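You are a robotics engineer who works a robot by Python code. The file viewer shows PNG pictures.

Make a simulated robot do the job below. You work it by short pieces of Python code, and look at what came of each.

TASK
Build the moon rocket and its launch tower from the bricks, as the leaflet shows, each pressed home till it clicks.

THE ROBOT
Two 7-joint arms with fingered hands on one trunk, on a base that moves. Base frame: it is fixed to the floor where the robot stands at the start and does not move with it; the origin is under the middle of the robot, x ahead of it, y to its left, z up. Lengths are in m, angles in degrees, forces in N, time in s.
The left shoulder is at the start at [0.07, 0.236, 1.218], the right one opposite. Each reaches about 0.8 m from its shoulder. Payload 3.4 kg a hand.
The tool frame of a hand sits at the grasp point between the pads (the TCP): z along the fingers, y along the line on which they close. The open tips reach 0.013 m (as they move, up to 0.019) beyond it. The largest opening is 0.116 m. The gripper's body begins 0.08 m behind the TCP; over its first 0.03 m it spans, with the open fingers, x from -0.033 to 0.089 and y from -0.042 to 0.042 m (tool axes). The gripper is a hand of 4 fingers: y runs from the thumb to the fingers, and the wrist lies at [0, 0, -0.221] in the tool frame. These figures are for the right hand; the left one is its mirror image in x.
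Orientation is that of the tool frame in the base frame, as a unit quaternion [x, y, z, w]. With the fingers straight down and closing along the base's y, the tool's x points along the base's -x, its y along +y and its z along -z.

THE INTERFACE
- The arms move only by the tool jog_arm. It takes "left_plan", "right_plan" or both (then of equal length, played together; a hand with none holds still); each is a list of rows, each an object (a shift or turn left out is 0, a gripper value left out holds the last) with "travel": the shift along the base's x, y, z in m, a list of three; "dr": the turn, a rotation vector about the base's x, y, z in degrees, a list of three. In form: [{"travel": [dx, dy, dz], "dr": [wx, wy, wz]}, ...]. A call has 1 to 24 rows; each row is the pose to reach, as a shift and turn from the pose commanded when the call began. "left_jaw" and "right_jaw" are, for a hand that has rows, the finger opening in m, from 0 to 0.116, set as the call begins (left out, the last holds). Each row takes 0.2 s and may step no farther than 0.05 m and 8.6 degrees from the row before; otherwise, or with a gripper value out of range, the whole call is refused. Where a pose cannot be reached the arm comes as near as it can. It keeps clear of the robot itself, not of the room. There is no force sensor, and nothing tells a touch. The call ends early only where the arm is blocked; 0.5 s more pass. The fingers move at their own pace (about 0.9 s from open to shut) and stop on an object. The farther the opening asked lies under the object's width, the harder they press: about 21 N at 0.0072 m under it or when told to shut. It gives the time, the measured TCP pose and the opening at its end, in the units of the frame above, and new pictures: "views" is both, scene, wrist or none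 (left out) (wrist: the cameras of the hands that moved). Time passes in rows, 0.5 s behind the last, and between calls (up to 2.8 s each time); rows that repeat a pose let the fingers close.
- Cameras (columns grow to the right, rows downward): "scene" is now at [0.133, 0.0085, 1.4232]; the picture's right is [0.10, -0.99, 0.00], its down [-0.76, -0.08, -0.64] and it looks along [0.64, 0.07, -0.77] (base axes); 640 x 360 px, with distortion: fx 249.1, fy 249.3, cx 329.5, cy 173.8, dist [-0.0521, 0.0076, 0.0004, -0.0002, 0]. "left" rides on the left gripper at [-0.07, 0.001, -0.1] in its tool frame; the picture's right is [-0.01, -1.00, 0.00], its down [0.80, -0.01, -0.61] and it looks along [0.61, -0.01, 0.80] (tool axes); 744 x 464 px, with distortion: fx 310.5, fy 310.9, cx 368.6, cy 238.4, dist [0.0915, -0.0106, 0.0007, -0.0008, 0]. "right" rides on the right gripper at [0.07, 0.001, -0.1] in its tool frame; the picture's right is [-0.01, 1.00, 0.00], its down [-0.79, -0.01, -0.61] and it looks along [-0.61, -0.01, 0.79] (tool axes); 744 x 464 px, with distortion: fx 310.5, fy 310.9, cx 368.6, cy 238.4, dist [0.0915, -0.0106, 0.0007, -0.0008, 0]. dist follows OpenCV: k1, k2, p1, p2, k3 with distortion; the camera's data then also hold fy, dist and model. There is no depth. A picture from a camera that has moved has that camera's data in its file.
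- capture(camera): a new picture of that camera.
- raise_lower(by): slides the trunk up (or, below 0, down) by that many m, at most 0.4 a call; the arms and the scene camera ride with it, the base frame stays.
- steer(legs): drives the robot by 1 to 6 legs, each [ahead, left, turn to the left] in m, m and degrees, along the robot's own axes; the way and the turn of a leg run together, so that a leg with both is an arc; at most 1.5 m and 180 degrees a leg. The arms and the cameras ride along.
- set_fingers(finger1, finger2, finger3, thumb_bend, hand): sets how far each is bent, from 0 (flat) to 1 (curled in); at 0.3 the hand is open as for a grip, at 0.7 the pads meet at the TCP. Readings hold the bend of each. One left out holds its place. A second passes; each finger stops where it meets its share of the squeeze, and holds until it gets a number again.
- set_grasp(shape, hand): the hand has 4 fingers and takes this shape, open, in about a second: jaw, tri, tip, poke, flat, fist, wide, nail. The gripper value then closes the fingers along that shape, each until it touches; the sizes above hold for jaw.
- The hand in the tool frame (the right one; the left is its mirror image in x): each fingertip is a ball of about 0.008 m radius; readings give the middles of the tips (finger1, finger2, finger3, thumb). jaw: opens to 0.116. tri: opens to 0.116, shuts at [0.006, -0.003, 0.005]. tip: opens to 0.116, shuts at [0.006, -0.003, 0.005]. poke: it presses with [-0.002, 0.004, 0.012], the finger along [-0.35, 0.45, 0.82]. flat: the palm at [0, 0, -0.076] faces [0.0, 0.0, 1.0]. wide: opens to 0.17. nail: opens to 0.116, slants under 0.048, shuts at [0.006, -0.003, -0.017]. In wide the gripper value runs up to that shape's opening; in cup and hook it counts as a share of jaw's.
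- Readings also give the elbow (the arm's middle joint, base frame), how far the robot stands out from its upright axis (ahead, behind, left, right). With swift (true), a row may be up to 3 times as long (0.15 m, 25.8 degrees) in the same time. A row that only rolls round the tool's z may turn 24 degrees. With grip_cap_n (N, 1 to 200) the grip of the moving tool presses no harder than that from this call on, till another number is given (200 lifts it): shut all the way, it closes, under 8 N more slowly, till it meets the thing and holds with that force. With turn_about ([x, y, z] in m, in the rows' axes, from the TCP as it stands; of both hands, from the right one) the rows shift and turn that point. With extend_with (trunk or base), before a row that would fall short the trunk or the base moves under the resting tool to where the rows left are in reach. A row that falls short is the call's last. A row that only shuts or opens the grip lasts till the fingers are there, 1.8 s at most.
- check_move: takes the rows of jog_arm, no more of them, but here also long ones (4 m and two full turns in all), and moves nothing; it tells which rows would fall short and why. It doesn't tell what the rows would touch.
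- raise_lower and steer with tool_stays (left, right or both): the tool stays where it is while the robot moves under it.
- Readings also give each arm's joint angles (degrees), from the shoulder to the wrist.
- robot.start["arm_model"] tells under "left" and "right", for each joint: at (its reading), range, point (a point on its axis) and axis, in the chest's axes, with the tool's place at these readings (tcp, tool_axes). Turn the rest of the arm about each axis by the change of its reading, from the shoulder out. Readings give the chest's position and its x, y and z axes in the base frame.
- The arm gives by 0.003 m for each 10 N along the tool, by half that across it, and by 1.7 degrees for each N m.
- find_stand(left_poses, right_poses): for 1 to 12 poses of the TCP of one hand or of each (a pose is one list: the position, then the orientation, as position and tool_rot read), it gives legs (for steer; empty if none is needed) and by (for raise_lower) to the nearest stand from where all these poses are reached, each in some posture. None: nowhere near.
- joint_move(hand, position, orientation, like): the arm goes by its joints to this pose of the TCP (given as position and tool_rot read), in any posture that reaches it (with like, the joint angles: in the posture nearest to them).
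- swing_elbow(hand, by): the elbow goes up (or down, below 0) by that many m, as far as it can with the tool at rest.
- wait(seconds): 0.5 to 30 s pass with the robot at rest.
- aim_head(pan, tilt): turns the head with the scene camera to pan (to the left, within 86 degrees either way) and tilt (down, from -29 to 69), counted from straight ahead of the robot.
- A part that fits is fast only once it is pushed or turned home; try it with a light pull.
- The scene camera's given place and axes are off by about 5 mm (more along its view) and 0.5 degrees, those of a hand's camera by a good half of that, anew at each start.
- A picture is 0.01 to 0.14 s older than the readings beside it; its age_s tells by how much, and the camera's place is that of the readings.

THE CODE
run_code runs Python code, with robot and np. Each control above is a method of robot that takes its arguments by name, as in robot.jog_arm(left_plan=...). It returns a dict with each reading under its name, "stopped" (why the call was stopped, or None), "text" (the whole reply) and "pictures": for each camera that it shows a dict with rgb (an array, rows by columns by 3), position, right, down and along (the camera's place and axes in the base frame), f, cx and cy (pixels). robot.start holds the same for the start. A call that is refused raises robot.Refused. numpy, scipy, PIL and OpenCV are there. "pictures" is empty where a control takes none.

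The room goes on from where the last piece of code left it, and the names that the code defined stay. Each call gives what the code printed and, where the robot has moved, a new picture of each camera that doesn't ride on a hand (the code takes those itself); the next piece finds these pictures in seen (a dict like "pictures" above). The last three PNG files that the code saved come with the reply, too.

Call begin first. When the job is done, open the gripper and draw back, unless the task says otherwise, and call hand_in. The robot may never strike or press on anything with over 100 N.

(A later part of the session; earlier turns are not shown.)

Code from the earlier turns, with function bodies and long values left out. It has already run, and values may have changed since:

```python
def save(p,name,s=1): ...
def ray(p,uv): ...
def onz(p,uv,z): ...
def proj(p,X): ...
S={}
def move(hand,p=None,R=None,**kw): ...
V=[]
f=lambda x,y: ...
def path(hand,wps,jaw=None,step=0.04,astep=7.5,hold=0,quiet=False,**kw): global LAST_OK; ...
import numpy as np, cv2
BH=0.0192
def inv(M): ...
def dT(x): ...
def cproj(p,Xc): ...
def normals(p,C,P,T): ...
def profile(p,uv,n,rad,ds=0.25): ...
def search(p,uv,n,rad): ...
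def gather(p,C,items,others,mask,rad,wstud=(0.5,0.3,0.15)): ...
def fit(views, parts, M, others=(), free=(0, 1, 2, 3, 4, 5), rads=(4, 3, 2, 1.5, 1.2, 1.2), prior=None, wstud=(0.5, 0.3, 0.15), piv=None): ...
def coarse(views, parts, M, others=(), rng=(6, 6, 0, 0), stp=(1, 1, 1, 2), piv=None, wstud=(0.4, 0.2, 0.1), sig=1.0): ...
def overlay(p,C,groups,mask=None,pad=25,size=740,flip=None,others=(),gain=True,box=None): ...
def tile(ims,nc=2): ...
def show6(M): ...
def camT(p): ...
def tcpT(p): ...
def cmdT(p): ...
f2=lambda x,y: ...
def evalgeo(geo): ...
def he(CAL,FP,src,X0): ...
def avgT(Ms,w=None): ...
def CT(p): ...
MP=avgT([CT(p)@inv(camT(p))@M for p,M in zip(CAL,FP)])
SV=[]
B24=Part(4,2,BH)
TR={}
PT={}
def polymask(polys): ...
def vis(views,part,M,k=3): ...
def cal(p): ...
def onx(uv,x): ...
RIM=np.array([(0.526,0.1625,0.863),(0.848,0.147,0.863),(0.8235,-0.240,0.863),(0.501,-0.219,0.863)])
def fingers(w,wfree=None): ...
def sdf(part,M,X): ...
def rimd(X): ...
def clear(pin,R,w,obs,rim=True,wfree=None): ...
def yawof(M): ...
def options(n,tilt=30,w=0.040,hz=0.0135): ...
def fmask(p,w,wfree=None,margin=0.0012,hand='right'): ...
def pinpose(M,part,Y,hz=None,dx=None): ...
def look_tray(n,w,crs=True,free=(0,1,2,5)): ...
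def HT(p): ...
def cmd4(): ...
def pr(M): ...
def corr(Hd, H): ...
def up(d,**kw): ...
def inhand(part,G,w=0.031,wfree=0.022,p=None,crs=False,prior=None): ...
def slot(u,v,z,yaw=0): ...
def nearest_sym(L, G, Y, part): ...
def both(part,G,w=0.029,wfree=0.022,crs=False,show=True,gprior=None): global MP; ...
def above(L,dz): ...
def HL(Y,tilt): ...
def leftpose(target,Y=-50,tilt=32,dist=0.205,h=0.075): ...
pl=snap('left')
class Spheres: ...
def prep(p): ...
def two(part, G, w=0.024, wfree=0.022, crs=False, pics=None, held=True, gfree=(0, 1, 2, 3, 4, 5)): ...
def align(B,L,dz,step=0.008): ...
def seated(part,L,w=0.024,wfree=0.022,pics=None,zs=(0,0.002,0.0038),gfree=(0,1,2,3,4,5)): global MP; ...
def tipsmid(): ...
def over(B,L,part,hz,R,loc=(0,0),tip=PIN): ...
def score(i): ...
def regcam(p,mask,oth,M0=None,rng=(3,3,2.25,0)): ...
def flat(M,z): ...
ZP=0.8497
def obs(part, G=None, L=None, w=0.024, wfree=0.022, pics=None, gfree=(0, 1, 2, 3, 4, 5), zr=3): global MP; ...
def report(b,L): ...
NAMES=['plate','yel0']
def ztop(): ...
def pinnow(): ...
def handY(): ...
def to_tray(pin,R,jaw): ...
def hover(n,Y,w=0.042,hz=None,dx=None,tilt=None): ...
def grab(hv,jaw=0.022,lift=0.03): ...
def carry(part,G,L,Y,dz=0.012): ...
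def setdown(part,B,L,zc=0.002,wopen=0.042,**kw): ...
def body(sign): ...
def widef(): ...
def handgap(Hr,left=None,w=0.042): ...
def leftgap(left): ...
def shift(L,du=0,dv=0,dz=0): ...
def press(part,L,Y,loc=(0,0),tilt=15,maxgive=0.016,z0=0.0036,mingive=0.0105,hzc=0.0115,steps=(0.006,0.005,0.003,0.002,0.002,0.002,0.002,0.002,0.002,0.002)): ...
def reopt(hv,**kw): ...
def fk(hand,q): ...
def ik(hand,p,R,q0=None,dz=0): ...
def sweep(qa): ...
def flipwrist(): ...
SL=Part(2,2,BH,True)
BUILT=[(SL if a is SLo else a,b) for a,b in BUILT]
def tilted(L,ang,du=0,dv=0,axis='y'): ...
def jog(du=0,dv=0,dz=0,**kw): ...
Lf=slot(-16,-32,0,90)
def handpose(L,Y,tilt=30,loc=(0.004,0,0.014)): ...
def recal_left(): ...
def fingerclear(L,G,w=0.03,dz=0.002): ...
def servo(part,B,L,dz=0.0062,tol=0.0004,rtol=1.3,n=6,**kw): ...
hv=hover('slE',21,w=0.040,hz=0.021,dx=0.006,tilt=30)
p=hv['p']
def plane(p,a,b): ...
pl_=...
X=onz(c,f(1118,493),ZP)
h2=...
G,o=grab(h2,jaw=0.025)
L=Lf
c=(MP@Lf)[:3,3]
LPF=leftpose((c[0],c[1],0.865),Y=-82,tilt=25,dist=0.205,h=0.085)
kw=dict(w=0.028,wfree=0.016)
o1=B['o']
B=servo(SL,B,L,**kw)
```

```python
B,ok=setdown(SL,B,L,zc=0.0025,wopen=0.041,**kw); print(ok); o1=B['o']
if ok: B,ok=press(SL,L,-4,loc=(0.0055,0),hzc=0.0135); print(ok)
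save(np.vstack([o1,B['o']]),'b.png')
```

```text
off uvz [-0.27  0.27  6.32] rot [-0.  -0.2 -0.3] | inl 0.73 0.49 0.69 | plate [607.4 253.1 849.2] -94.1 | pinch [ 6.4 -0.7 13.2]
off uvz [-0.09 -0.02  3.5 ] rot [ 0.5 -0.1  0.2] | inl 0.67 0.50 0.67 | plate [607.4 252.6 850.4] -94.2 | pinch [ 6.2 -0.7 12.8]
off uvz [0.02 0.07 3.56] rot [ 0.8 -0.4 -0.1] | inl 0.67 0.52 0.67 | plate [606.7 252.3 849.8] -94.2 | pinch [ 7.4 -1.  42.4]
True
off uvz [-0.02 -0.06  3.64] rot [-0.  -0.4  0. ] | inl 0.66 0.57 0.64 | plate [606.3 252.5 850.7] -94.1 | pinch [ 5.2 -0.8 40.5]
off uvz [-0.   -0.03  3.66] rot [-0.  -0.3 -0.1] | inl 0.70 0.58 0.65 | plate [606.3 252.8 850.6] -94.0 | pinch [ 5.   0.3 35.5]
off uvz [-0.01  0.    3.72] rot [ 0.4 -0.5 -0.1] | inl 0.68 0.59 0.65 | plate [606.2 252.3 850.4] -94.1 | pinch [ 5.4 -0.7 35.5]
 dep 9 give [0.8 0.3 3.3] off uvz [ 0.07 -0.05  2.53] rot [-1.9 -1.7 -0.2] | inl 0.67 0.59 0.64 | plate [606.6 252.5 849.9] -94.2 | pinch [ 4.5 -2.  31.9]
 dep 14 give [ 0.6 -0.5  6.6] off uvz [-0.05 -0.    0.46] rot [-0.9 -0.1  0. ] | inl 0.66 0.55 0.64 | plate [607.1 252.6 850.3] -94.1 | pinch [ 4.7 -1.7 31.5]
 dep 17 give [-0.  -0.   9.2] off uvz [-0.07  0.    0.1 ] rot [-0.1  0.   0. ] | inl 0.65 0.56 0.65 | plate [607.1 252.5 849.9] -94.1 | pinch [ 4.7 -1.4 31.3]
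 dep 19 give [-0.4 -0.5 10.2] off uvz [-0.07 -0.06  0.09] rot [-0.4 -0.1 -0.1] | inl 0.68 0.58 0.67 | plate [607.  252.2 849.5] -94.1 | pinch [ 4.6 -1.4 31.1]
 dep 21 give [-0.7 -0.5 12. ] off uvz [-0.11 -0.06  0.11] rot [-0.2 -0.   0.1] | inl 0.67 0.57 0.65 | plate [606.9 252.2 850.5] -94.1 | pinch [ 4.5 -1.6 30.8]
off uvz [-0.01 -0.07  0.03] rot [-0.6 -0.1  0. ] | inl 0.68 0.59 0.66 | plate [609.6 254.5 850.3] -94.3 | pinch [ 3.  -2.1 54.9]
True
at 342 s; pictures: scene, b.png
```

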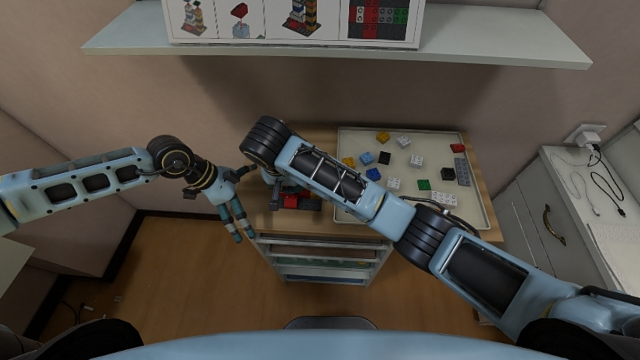

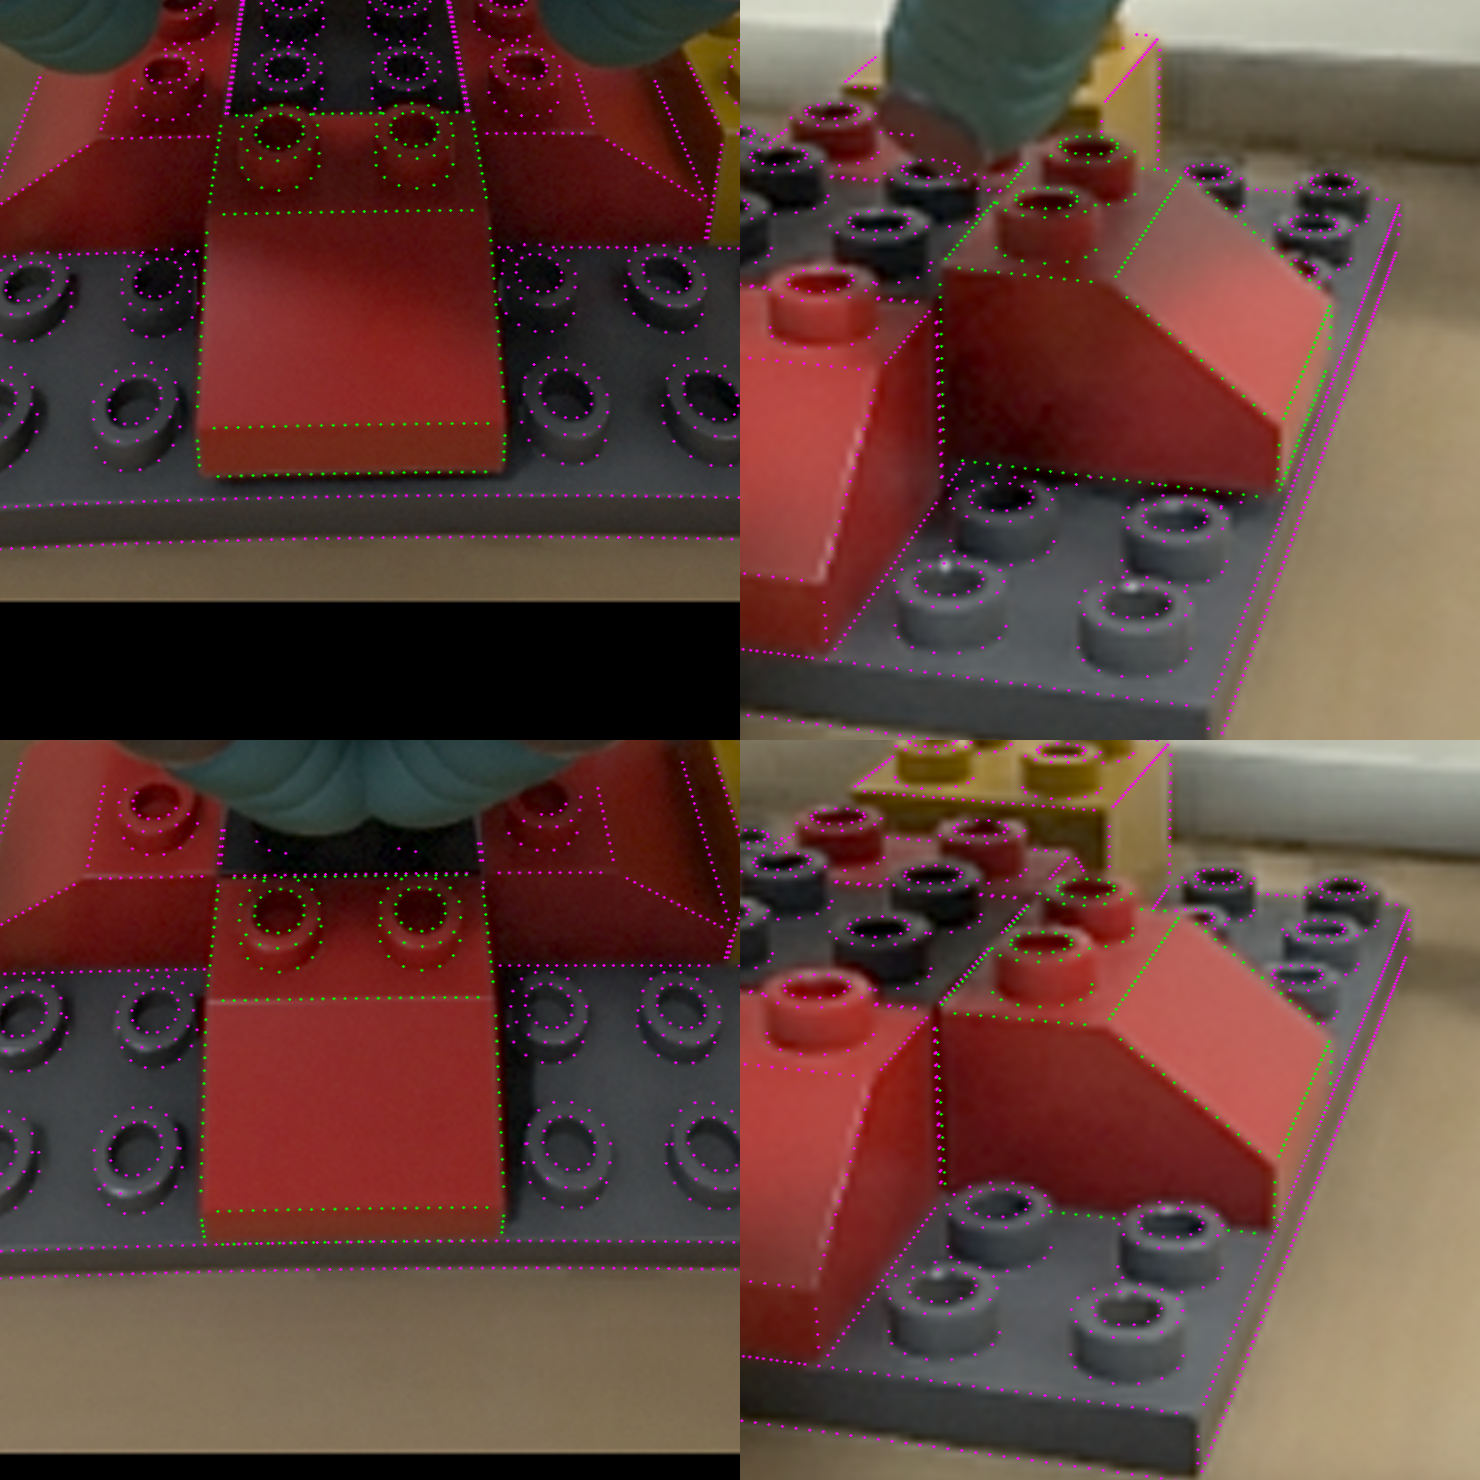

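```python
BUILT.append((SL,L)); NAMES.append('slFront')
MP=flat(avgT([B['M'],B['Ml']]),ZP)
_regcam=regcam
def regcam(p,mask,oth,M0=None,rng=(3,3,2.25,0)):
    M,i,C2=_regcam(p,mask,oth,M0,rng)
    if i['inl']<0.5 or np.linalg.norm((M-MP)[:2,3])>0.003:
        C=CT(p); v=[(p,C,mask)]
        M2=coarse(v,BUILT,MP,oth,rng=(7,7,2,3),stp=(1,1,1,1.5))
        M2,i2=fit(v,BUILT,M2,oth,rads=(3,2,1.5,1.2),prior=(5,5,5,0.2,0.2,3))
        if score(i2)>score(i): M,i,C2=M2,i2,MP@inv(M2)@C
    return M,i,C2
hv=hover('w24',77,w=0.038,hz=0.0125,dx=0); print(S['right_joint angles'])
for kw in[dict(dx=0.003),dict(dx=-0.003),dict(w=0.036)]: reopt(hv,**kw)
def leftto(z,Y=-35,y=0.245,dist=0.2,h=0.085,tilt=25):
    lp=leftpose((MP[0,3],y,z),Y=Y,tilt=tilt,dist=dist,h=h); print('left gap',np.round(leftgap(lp),3),ik('left',*lp)[:2]); return lp
lp=leftto(0.875); mid=leftpose((0.608,0.27,0.875),Y=-60,tilt=25,dist=0.215,h=0.09)
path('left',[mid,lp],step=0.03); o0=recal_left()
save(tile([hv['o'],o0]),'b.png')
```

```text
w24 p(mm) [ 582.33 -124.96  854.09] rpy [ 0.    0.   77.08] moved [-0.7 -2.8  1.3] rms 0.24 inl 0.69
clear (np.float64(0.4), 'orange')
[22.0, 72.9, -35.1, 106.5, 96.6, -65.5, -147.9]
{'dx': 0.003} (np.float64(-0.0), 'orange')
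{'dx': -0.003} (np.float64(1.0), 'orange')
{'w': 0.036} (np.float64(1.2), 'orange')
left gap [0.066 0.045] (array([  46,   61,  -75,  135, -137,   67,  130]), 0.0)
left at [0.5322 0.2996 0.8985] err mm [ 0.3  0.5 -0.5] deg [ 0.13 -0.23  0.23] w 0.1693 t 349.3
left p(mm) [607.02 253.78 849.13] rpy [  0.11  -0.18 -94.29] 0.61
at 349 s; pictures: scene, b.png
```

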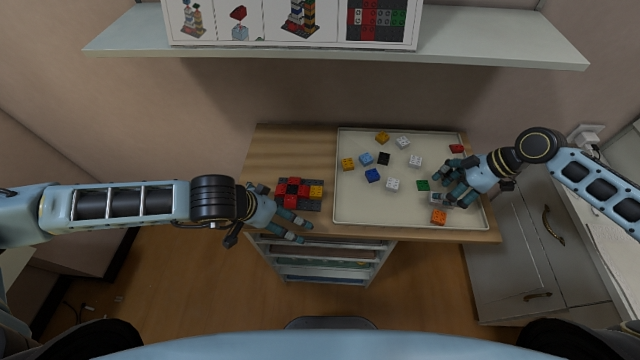

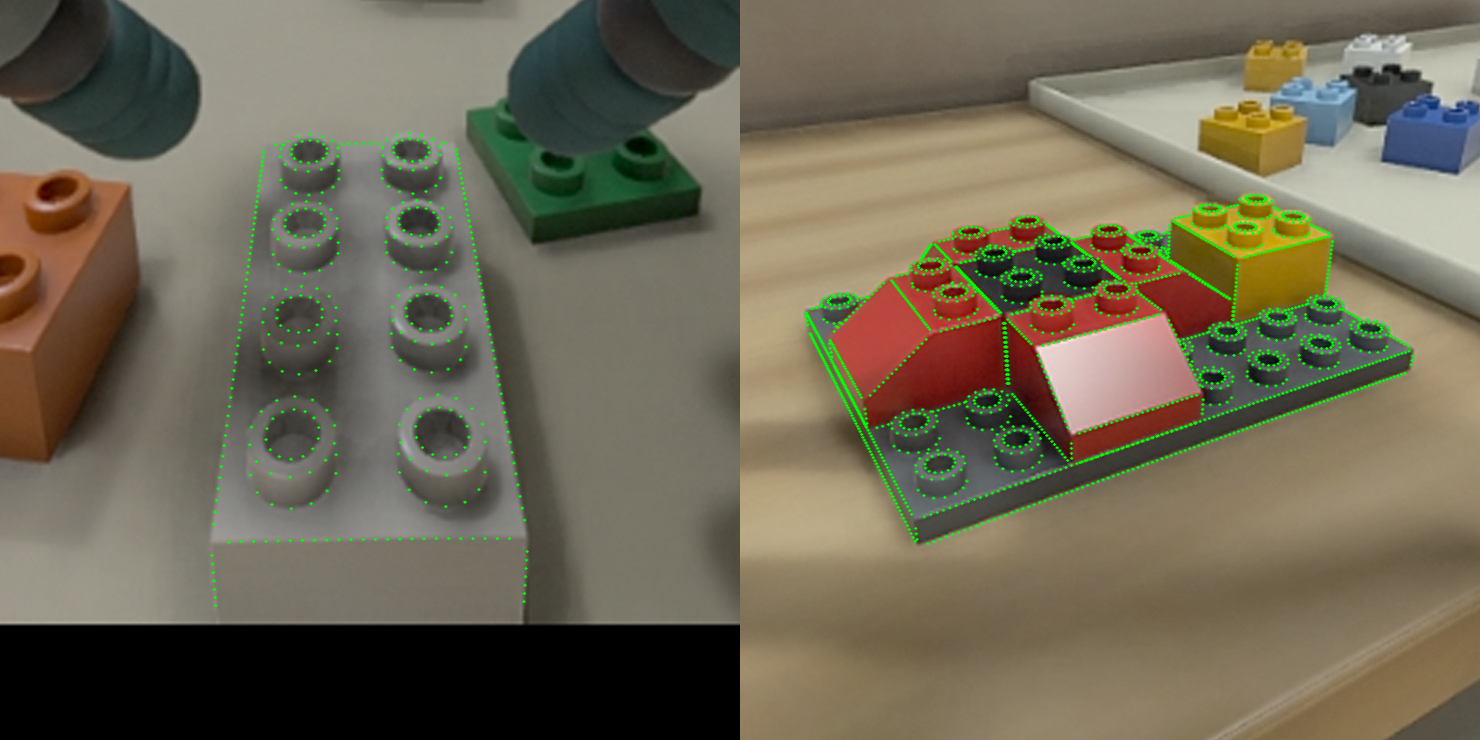

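```python
h2=reopt(hv,w=0.037,dx=-0.001); move('right',jaw=0.037,hold=2,quiet=True)
G,o=grab(h2,jaw=0.024); TR.pop('w24')
L=carry(B24,G,slot(-16,0,BH),86); kw=dict(w=0.027,wfree=0.018)
B=obs(B24,G,**kw); report(B,L); print(fingerclear(L,B['G']))
B=servo(B24,B,L,rtol=0.9,**kw); save(o,'a.png'); save(B['o'],'b.png')
```

```text
{'w': 0.037, 'dx': -0.001} (np.float64(0.9), 'orange')
w24 p(mm) [ 581.74 -125.03  853.54] rpy [ 0.   0.  76.9] moved [-0.6 -0.1 -0.6] rms 0.25 inl 0.67
w24 p(mm) [ 582.43 -123.68  853.22] rpy [ 0.    0.   76.84] moved [ 0.7  1.3 -0.3] rms 0.26 inl 0.65
[[0.0189, 0.022, 0.0042], [-0.0191, 0.0172, 0.003], [-0.0193, -0.0157, 0.0034], [0.018, -0.021, 0.0047]] 0.0263
in hand: pinch in brick [-0.45 -0.82 11.4 ] world p(mm) [ 580.21 -124.01  884.5 ] rpy [ 0.04 -0.03 76.96] rms 0.24 inl 0.7 sd [0.15 0.04 0.11 0.28 0.15 0.11]
off uvz [-0.01  1.61 11.66] rot [ 0.3  0.3 -0.1] | inl 0.61 0.65 0.59 | plate [609.  254.1 850.3] -94.3 | pinch [ 0.  -0.8 11.1]
(np.float64(1.0), 'slBack')
off uvz [ 0.14 -0.76  6.9 ] rot [-0.5  0.2  0.1] | inl 0.59 0.64 0.59 | plate [608.5 253.8 850.6] -94.3 | pinch [-0.1 -0.7 11.2]
off uvz [ 0.18 -0.39  6.23] rot [-0.7  0.2  0.2] | inl 0.61 0.61 0.59 | plate [609.4 254.7 849. ] -94.3 | pinch [-0.1 -0.5 11.3]
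at 363 s; pictures: scene, a.png, b.png
```

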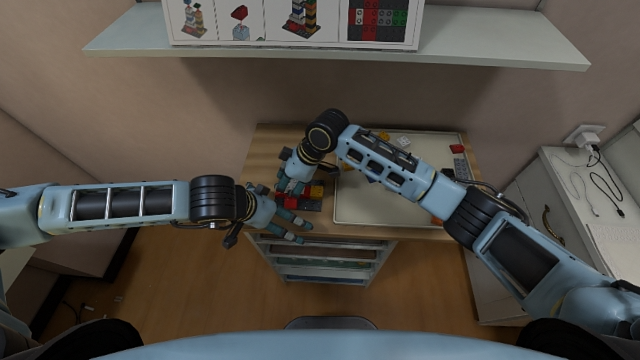

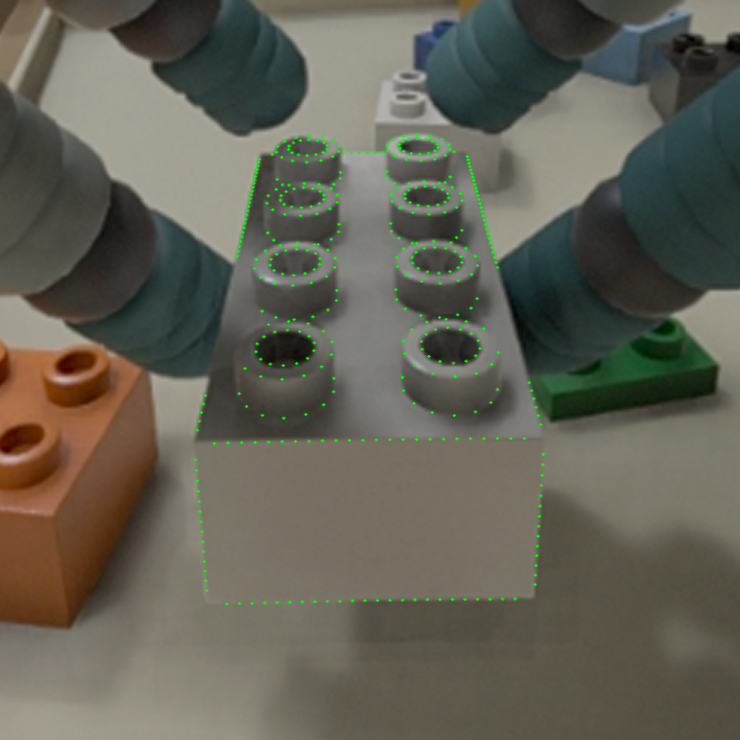

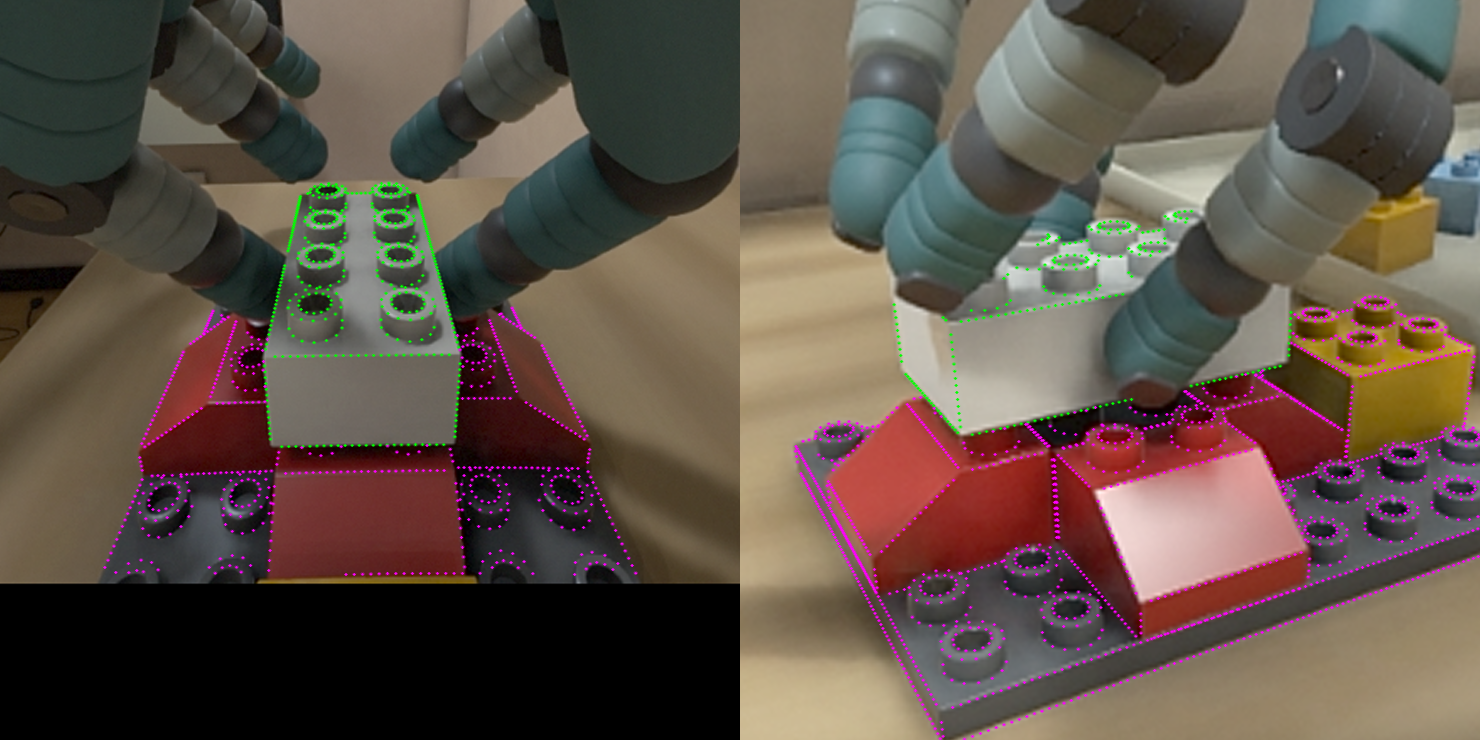

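```python
B,ok=setdown(B24,B,L,zc=0.0025,wopen=0.041,**kw); print(ok); o1=B['o']
if ok: B,ok=press(B24,L,85.7,maxgive=0.018,mingive=0.013); print(ok)
save(np.vstack([o1,B['o']]),'b.png')
```

```text
off uvz [ 0.18 -0.39  6.23] rot [-0.7  0.2  0.2] | inl 0.61 0.61 0.59 | plate [609.4 254.7 849. ] -94.3 | pinch [-0.1 -0.5 11.3]
off uvz [-0.09 -0.06  3.69] rot [-0.5 -0.1 -0. ] | inl 0.62 0.60 0.59 | plate [609.  254.2 851.2] -94.3 | pinch [ 0.1 -0.6 11. ]
off uvz [-0.1  -0.01  3.61] rot [-0.5  0.1 -0. ] | inl 0.65 0.72 0.59 | plate [608.8 254.4 850.2] -94.2 | pinch [-0.7  0.  41.2]
True
off uvz [-0.23  0.02  3.77] rot [-0.3  0.4 -0.1] | inl 0.66 0.69 0.59 | plate [608.6 254.  850.7] -94.1 | pinch [ 0.1 -1.3 38.3]
off uvz [-0.15 -0.02  3.73] rot [-0.5  0.2 -0.1] | inl 0.65 0.68 0.59 | plate [608.9 253.7 850.3] -94.2 | pinch [ 0.2 -0.  33. ]
 dep 9 give [-1.4  0.4  4.4] off uvz [-0.17 -0.03  3.25] rot [ 1.2 -0.  -0.1] | inl 0.65 0.67 0.59 | plate [608.9 254.4 849.5] -94.2 | pinch [ 0.2  0.3 30.3]
 dep 14 give [-2.1  0.1  8.6] off uvz [-0.13  0.02  2.33] rot [ 3.7 -1.6 -0.1] | inl 0.66 0.67 0.58 | plate [609.1 254.3 850. ] -94.3 | pinch [-0.1 -0.1 29.5]
 dep 17 give [-1.6  0.3 10.5] off uvz [-0.1   0.08  1.94] rot [ 3.7 -1.2 -0.2] | inl 0.65 0.67 0.59 | plate [609.2 254.6 849.8] -94.2 | pinch [-0.1 -0.2 29.3]
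 dep 19 give [-2.4  0.7 11.1] off uvz [-0.14  0.04  0.66] rot [ 2.1  0.2 -0.2] | inl 0.67 0.68 0.59 | plate [609.1 254.9 849.7] -94.2 | pinch [ 0.2  0.5 29.2]
 dep 21 give [-2.  -0.5 12.3] off uvz [-0.15 -0.02  0.  ] rot [-0.2  0.3 -0.2] | inl 0.66 0.65 0.60 | plate [608.9 254.2 849.8] -94.2 | pinch [ 0.3  1.3 29.1]
 dep 23 give [-2.4 -0.5 14.1] off uvz [-0.09 -0.   -0.  ] rot [-0.2  0.2 -0.3] | inl 0.65 0.66 0.59 | plate [609.  254.2 849.9] -94.2 | pinch [ 0.3  1.7 28.9]
off uvz [-0.02  0.05 -0.1 ] rot [ 0.2  0.1 -0.2] | inl 0.67 0.71 0.60 | plate [608.7 253.9 849.4] -94.2 | pinch [-1.6 -0.6 53.8]
True
at 377 s; pictures: scene, b.png
```

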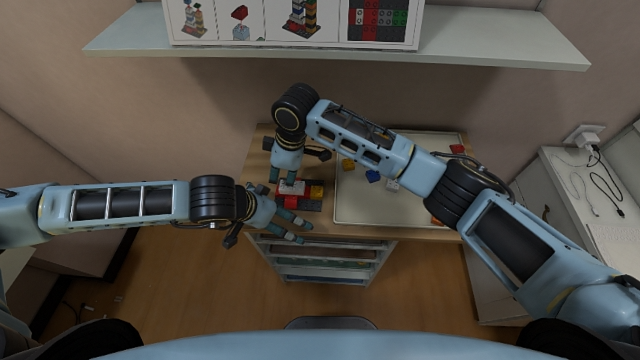

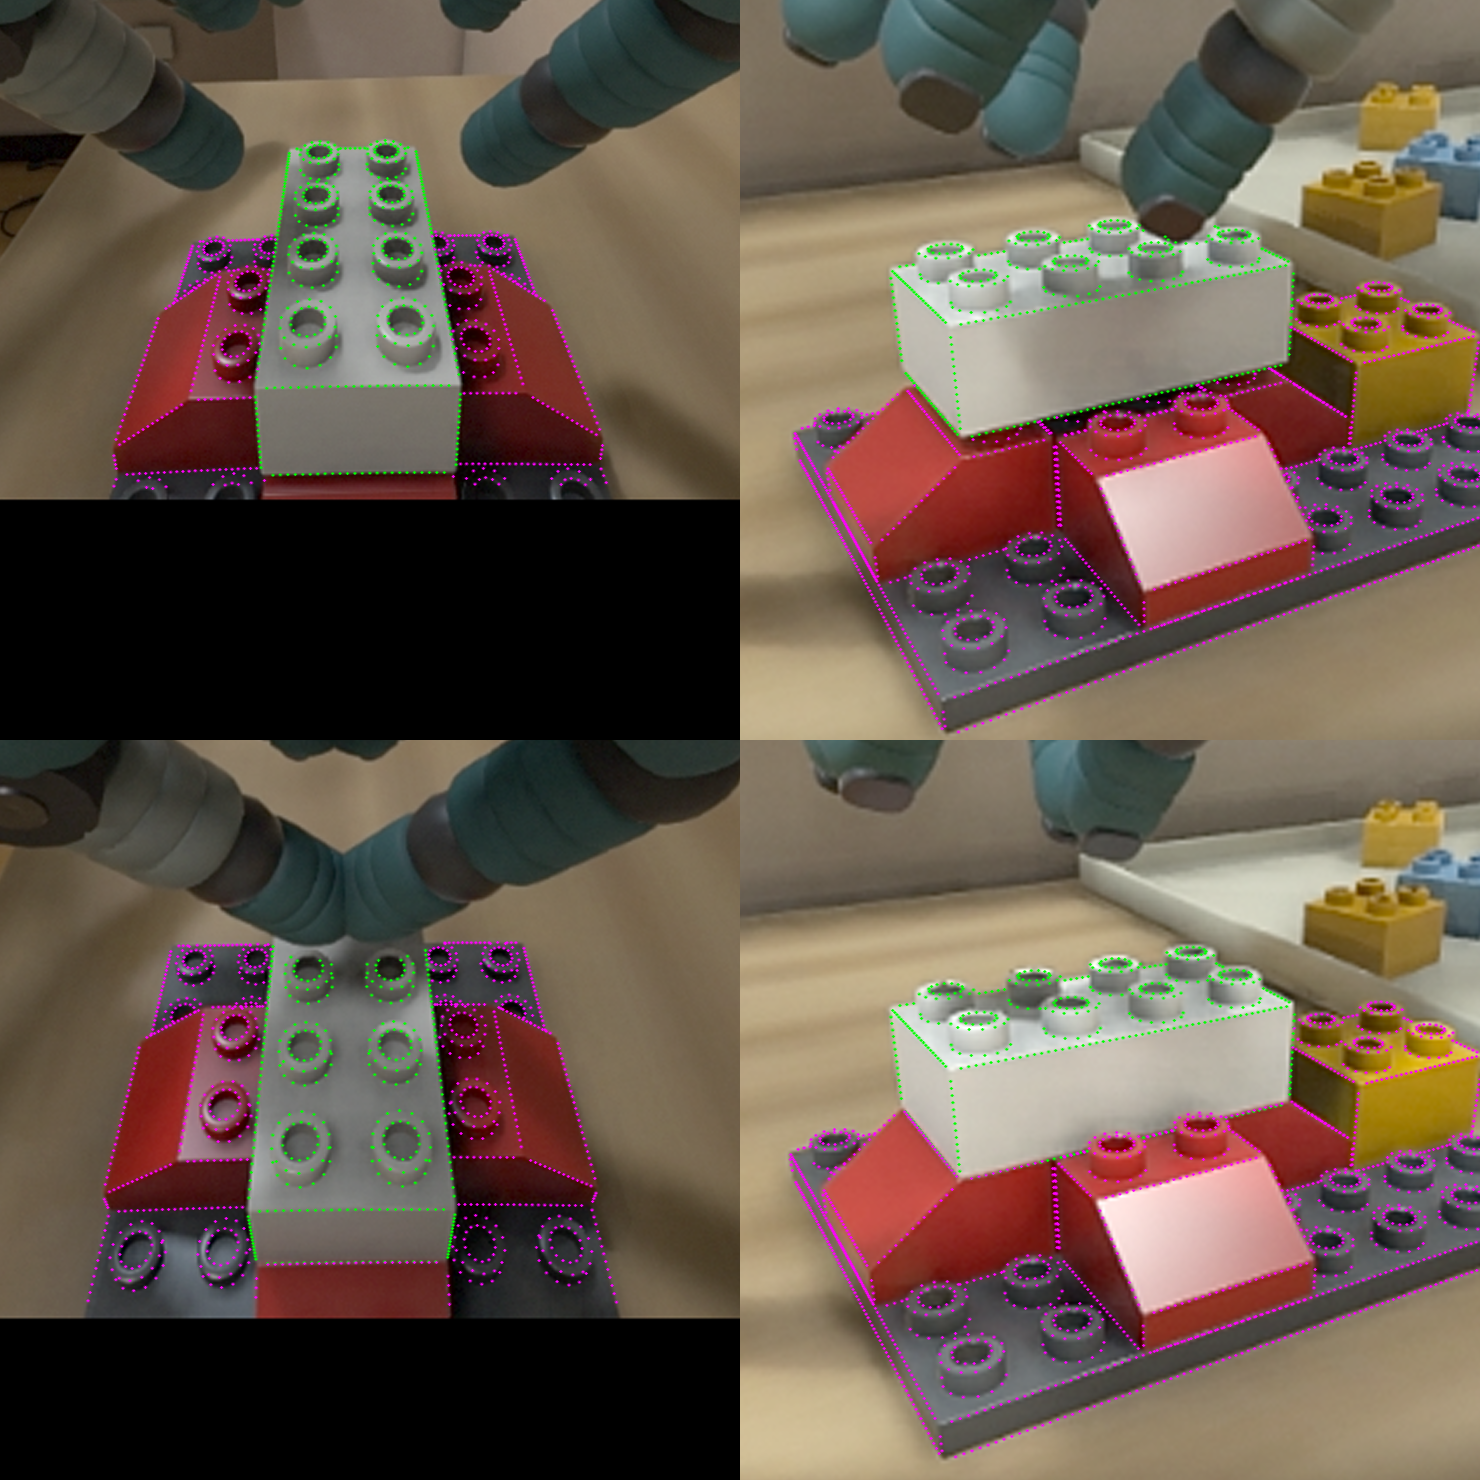

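```python
BUILT.append((B24,L)); NAMES.append('w24')
def fetch(n,Y,L,Yp=86,w=0.042,**k):
    part=PT[n]; hv=hover(n,Y,w=w,**k); G,o=grab(hv,jaw=0.024); TR.pop(n)
    assert S['right_grip_width']>0.018
    L=nearest_sym(L,G,Yp,part); print('finger room',fingerclear(L,G),fingerclear(L,G,0.042),'hands',round(handgap(MP@L@inv(G)),3))
    carry(part,G,L,Yp); B=obs(part,G,**KW); report(B,L)
    B=servo(part,B,L,**KW); save(tile([hv['o'],o]),'a.png'); save(B['o'],'b.png')
    return part,B,L
def finish(name,part,B,L,Y=85.7,**k):
    B,ok=setdown(part,B,L,zc=0.0025,wopen=0.042,**KW); o1=B['o']
    if ok: B,ok=press(part,L,Y,**k)
    print('HOME' if ok else 'NOT HOME'); save(np.vstack([o1,B['o']]),'b.png')
    if ok: BUILT.append((part,L)); NAMES.append(name)
    return B,ok
KW=dict(w=0.027,wfree=0.018)
part,B,L=fetch('blk_right',87,slot(48,0,BH),hz=0.013)
```

```text
blk_right p(mm) [ 663.85 -160.27  853.72] rpy [ 0.    0.   -3.42] moved [-1.  -2.  -0.2] rms 0.19 inl 0.78
clear (np.float64(16.9), 'grey')
blk_right p(mm) [ 664.23 -160.34  853.21] rpy [ 0.    0.   -3.37] moved [ 0.4 -0.1 -0.5] rms 0.19 inl 0.78
blk_right p(mm) [ 664.06 -159.49  853.2 ] rpy [ 0.    0.   -3.33] moved [-0.2  0.9 -0. ] rms 0.21 inl 0.75
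blk_right p(mm) [ 663.97 -160.72  853.47] rpy [ 0.    0.   -3.26] moved [-0.1 -1.2  0.3] rms 0.21 inl 0.74
[[0.0189, 0.0215, 0.0053], [-0.0189, 0.0144, 0.0025], [-0.0185, -0.0153, 0.003], [0.0174, -0.0217, 0.0051]] 0.0251
in hand: pinch in brick [ 0.4  -0.01 13.32] world p(mm) [ 664.59 -160.42  882.57] rpy [ 0.2   0.09 -2.89] rms 0.21 inl 0.74 sd [0.06 0.22 0.17 0.35 0.46 0.35]
finger room (np.float64(4.9), 'w24') (np.float64(11.3), 'w24') hands 0.046
off uvz [ 1.72 -0.74 13.4 ] rot [ 0.7 -0.2 -0.9] | inl 0.58 0.64 0.60 | plate [608.8 253.9 850. ] -94.2 | pinch [ 0.5  1.2 12.7]
off uvz [0.1  0.38 5.76] rot [-0.8  0.2  0.9] | inl 0.59 0.63 0.61 | plate [608.1 255.1 849.5] -94.2 | pinch [ 0.2  1.1 12.6]
at 393 s; pictures: scene, a.png, b.png
```

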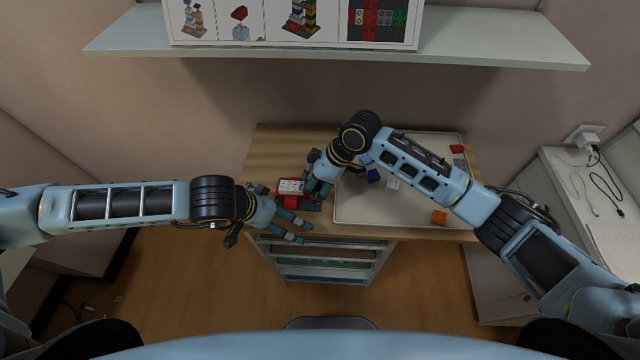

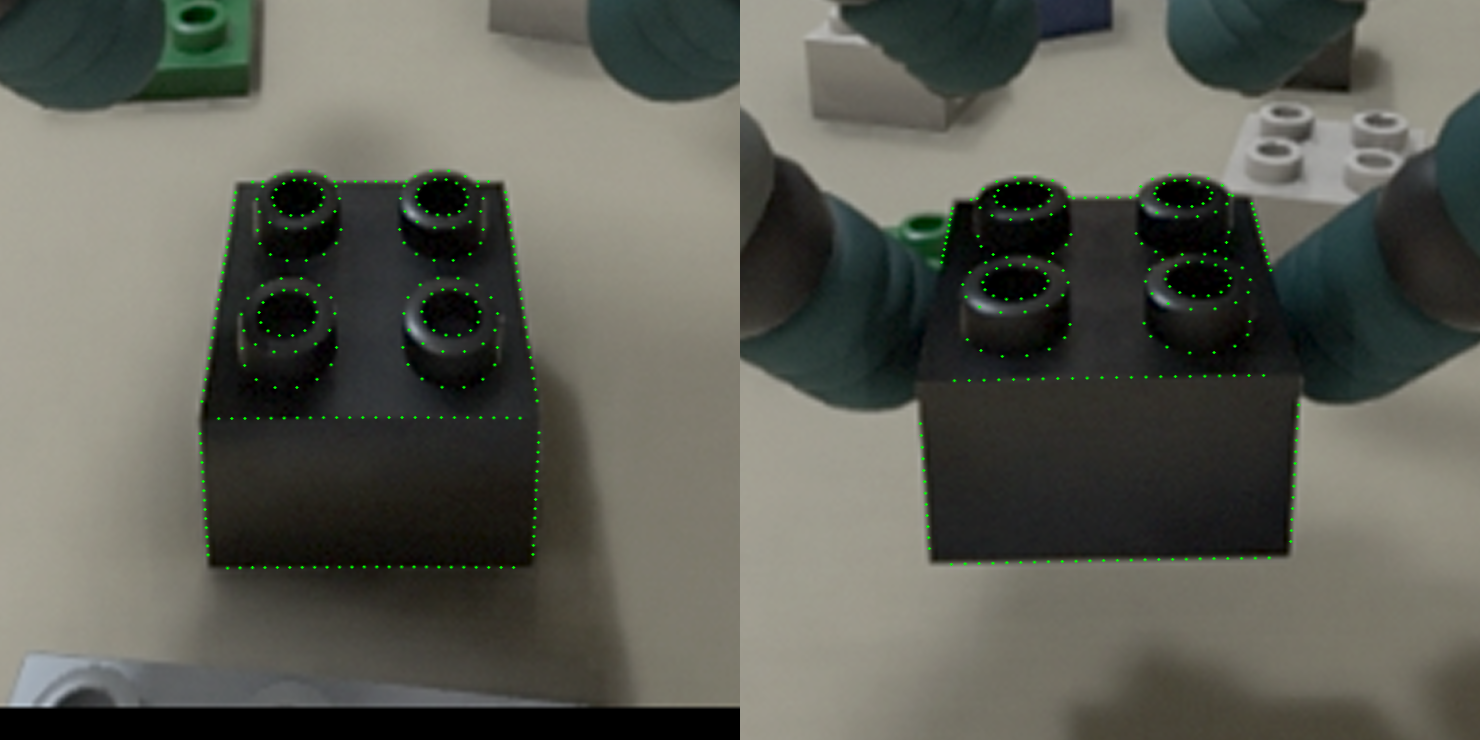

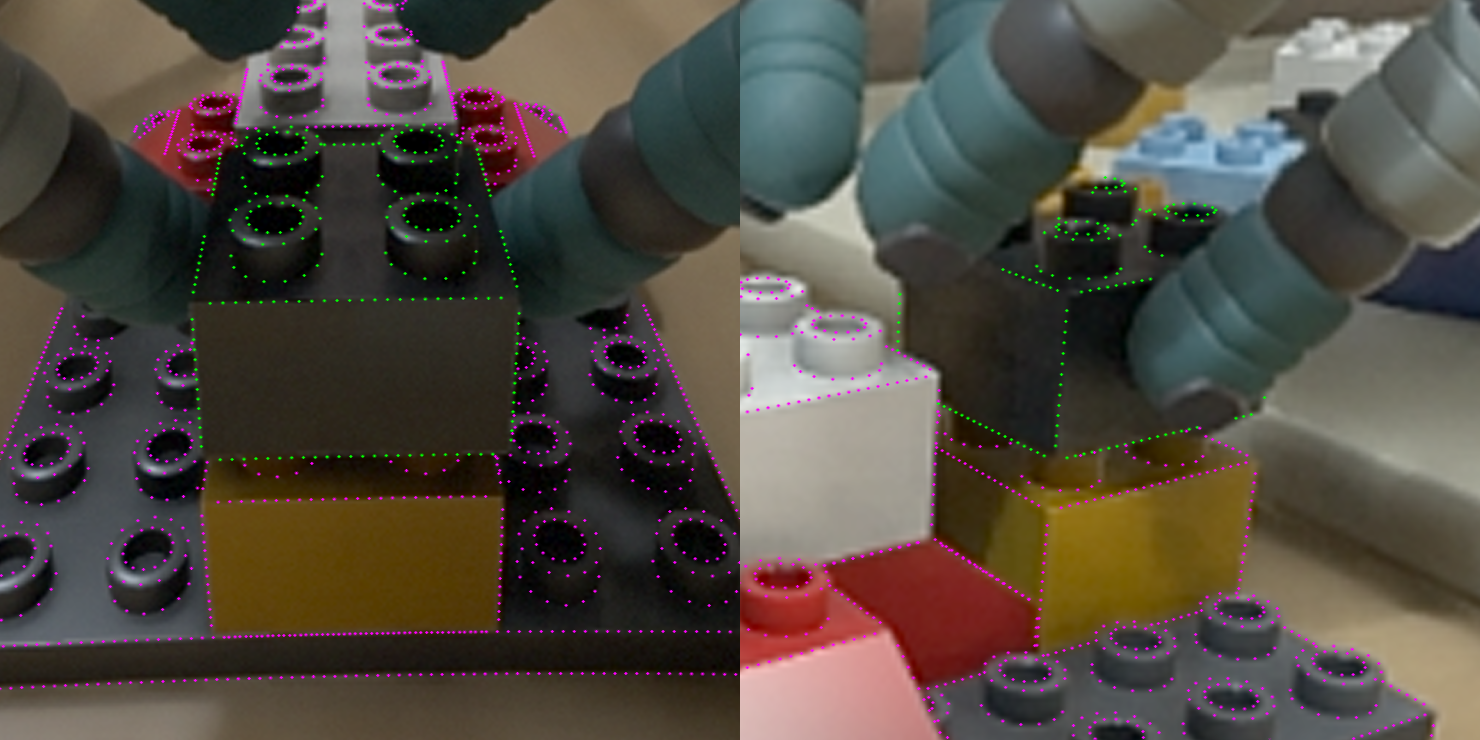

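```python
B,ok=finish('blk1',part,B,L)
for n in TR: print(n,options(n,hz=0.013))
```

```text
off uvz [0.1  0.38 5.76] rot [-0.8  0.2  0.9] | inl 0.59 0.63 0.61 | plate [608.1 255.1 849.5] -94.2 | pinch [ 0.2  1.1 12.6]
off uvz [0.2  0.13 3.43] rot [-0.4 -0.3 -0.1] | inl 0.57 0.62 0.60 | plate [609.1 255.  849.9] -94.0 | pinch [ 0.5  0.9 12.3]
off uvz [-0.12  0.02  3.49] rot [-0.6  0.5  0.3] | inl 0.58 0.70 0.60 | plate [608.6 254.4 849.8] -94.0 | pinch [-0.1  2.2 42.2]
off uvz [-0.15  0.02  3.53] rot [-0.6  0.3  0.2] | inl 0.63 0.70 0.61 | plate [609.3 255.  850.2] -94.0 | pinch [-0.8  0.3 39.6]
off uvz [-0.21 -0.    3.47] rot [-0.8  0.5  0.2] | inl 0.65 0.71 0.60 | plate [609.3 255.  849. ] -94.1 | pinch [ 0.6 -1.  33.2]
off uvz [-0.22  0.04  3.49] rot [-0.5  0.5  0.3] | inl 0.66 0.70 0.60 | plate [608.2 255.2 849.8] -94.0 | pinch [ 1.7  0.8 34.2]
 dep 9 give [0.2 0.6 4.3] off uvz [-0.03 -0.01  2.04] rot [ 0.1 -6.5  0.3] | inl 0.64 0.70 0.60 | plate [608.1 254.9 850.4] -94.1 | pinch [ 2.5 -1.7 29.9]
 dep 14 give [ 0.7 -1.1  7.6] off uvz [0.84 0.18 0.94] rot [-0.  -4.5 -0.4] | inl 0.55 0.69 0.60 | plate [608.3 254.7 849.3] -94.1 | pinch [ 2.4 -1.1 29.9]
 dep 17 give [ 0.5 -1.5 10.1] off uvz [0.06 0.06 0.59] rot [-0.  -2.2  0.2] | inl 0.63 0.69 0.60 | plate [608.9 254.8 849.6] -94.1 | pinch [ 2.4 -1.  29.8]
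 dep 19 give [ 0.8 -2.2 10.4] off uvz [-0.22  0.06  0.1 ] rot [0.  0.1 0.3] | inl 0.67 0.68 0.60 | plate [608.4 255.5 848.5] -94.0 | pinch [ 2.6 -0.7 29.8]
 dep 21 give [ 1.2 -2.5 12. ] off uvz [-0.18  0.07  0.17] rot [0.1 0.1 0.3] | inl 0.65 0.68 0.60 | plate [608.5 255.5 848.5] -94.0 | pinch [ 3.1 -0.7 29.3]
off uvz [-0.26 -0.04  0.15] rot [-0.2  0.6  0.4] | inl 0.62 0.72 0.59 | plate [607.3 256.3 849.8] -94.2 | pinch [ 3.2 -0.6 53.7]
HOME
yel_far [(41, (np.float64(5.3), 'rim'), 73), (131, (np.float64(4.1), 'wh_far'), 73)]
wh_far [(29, (np.float64(1.5), 'yel_far'), 73), (119, (np.float64(3.5), 'yel_far'), 73)]
yel_left [(12, (np.float64(-2.7), 'rim'), 87), (102, (np.float64(14.3), 'rim'), 73)]
lblue [(29, (np.float64(-3.5), 'blk_mid'), 76), (119, (np.float64(3.1), 'blue'), 73)]
blk_mid [(-17, (np.float64(-4.1), 'lblue'), 78), (73, (np.float64(4.0), 'lblue'), 73)]
wh_right [(-19, (np.float64(14.1), 'wh_far'), 80), (71, (np.float64(13.9), 'wh_far'), 73)]
blue [(19, (np.float64(6.2), 'blk_mid'), 103), (109, (np.float64(0.9), 'lblue'), 73)]
wh_mid [(-18, (np.float64(6.8), 'blue'), 124), (72, (np.float64(10.6), 'blue'), 86)]
green [(1, (np.float64(21.0), 'wh_mid'), 125), (91, (np.float64(10.8), 'wh_right'), 79)]
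orange [(-23, (np.float64(4.9), 'rim'), 195), (67, (np.float64(-3.2), 'rim'), 146)]
grey [(-9, (np.float64(-8.2), 'rim'), 94)]
slD [(5, (np.float64(-1.6), 'rim'), 73)]
at 408 s; pictures: scene, b.png
```

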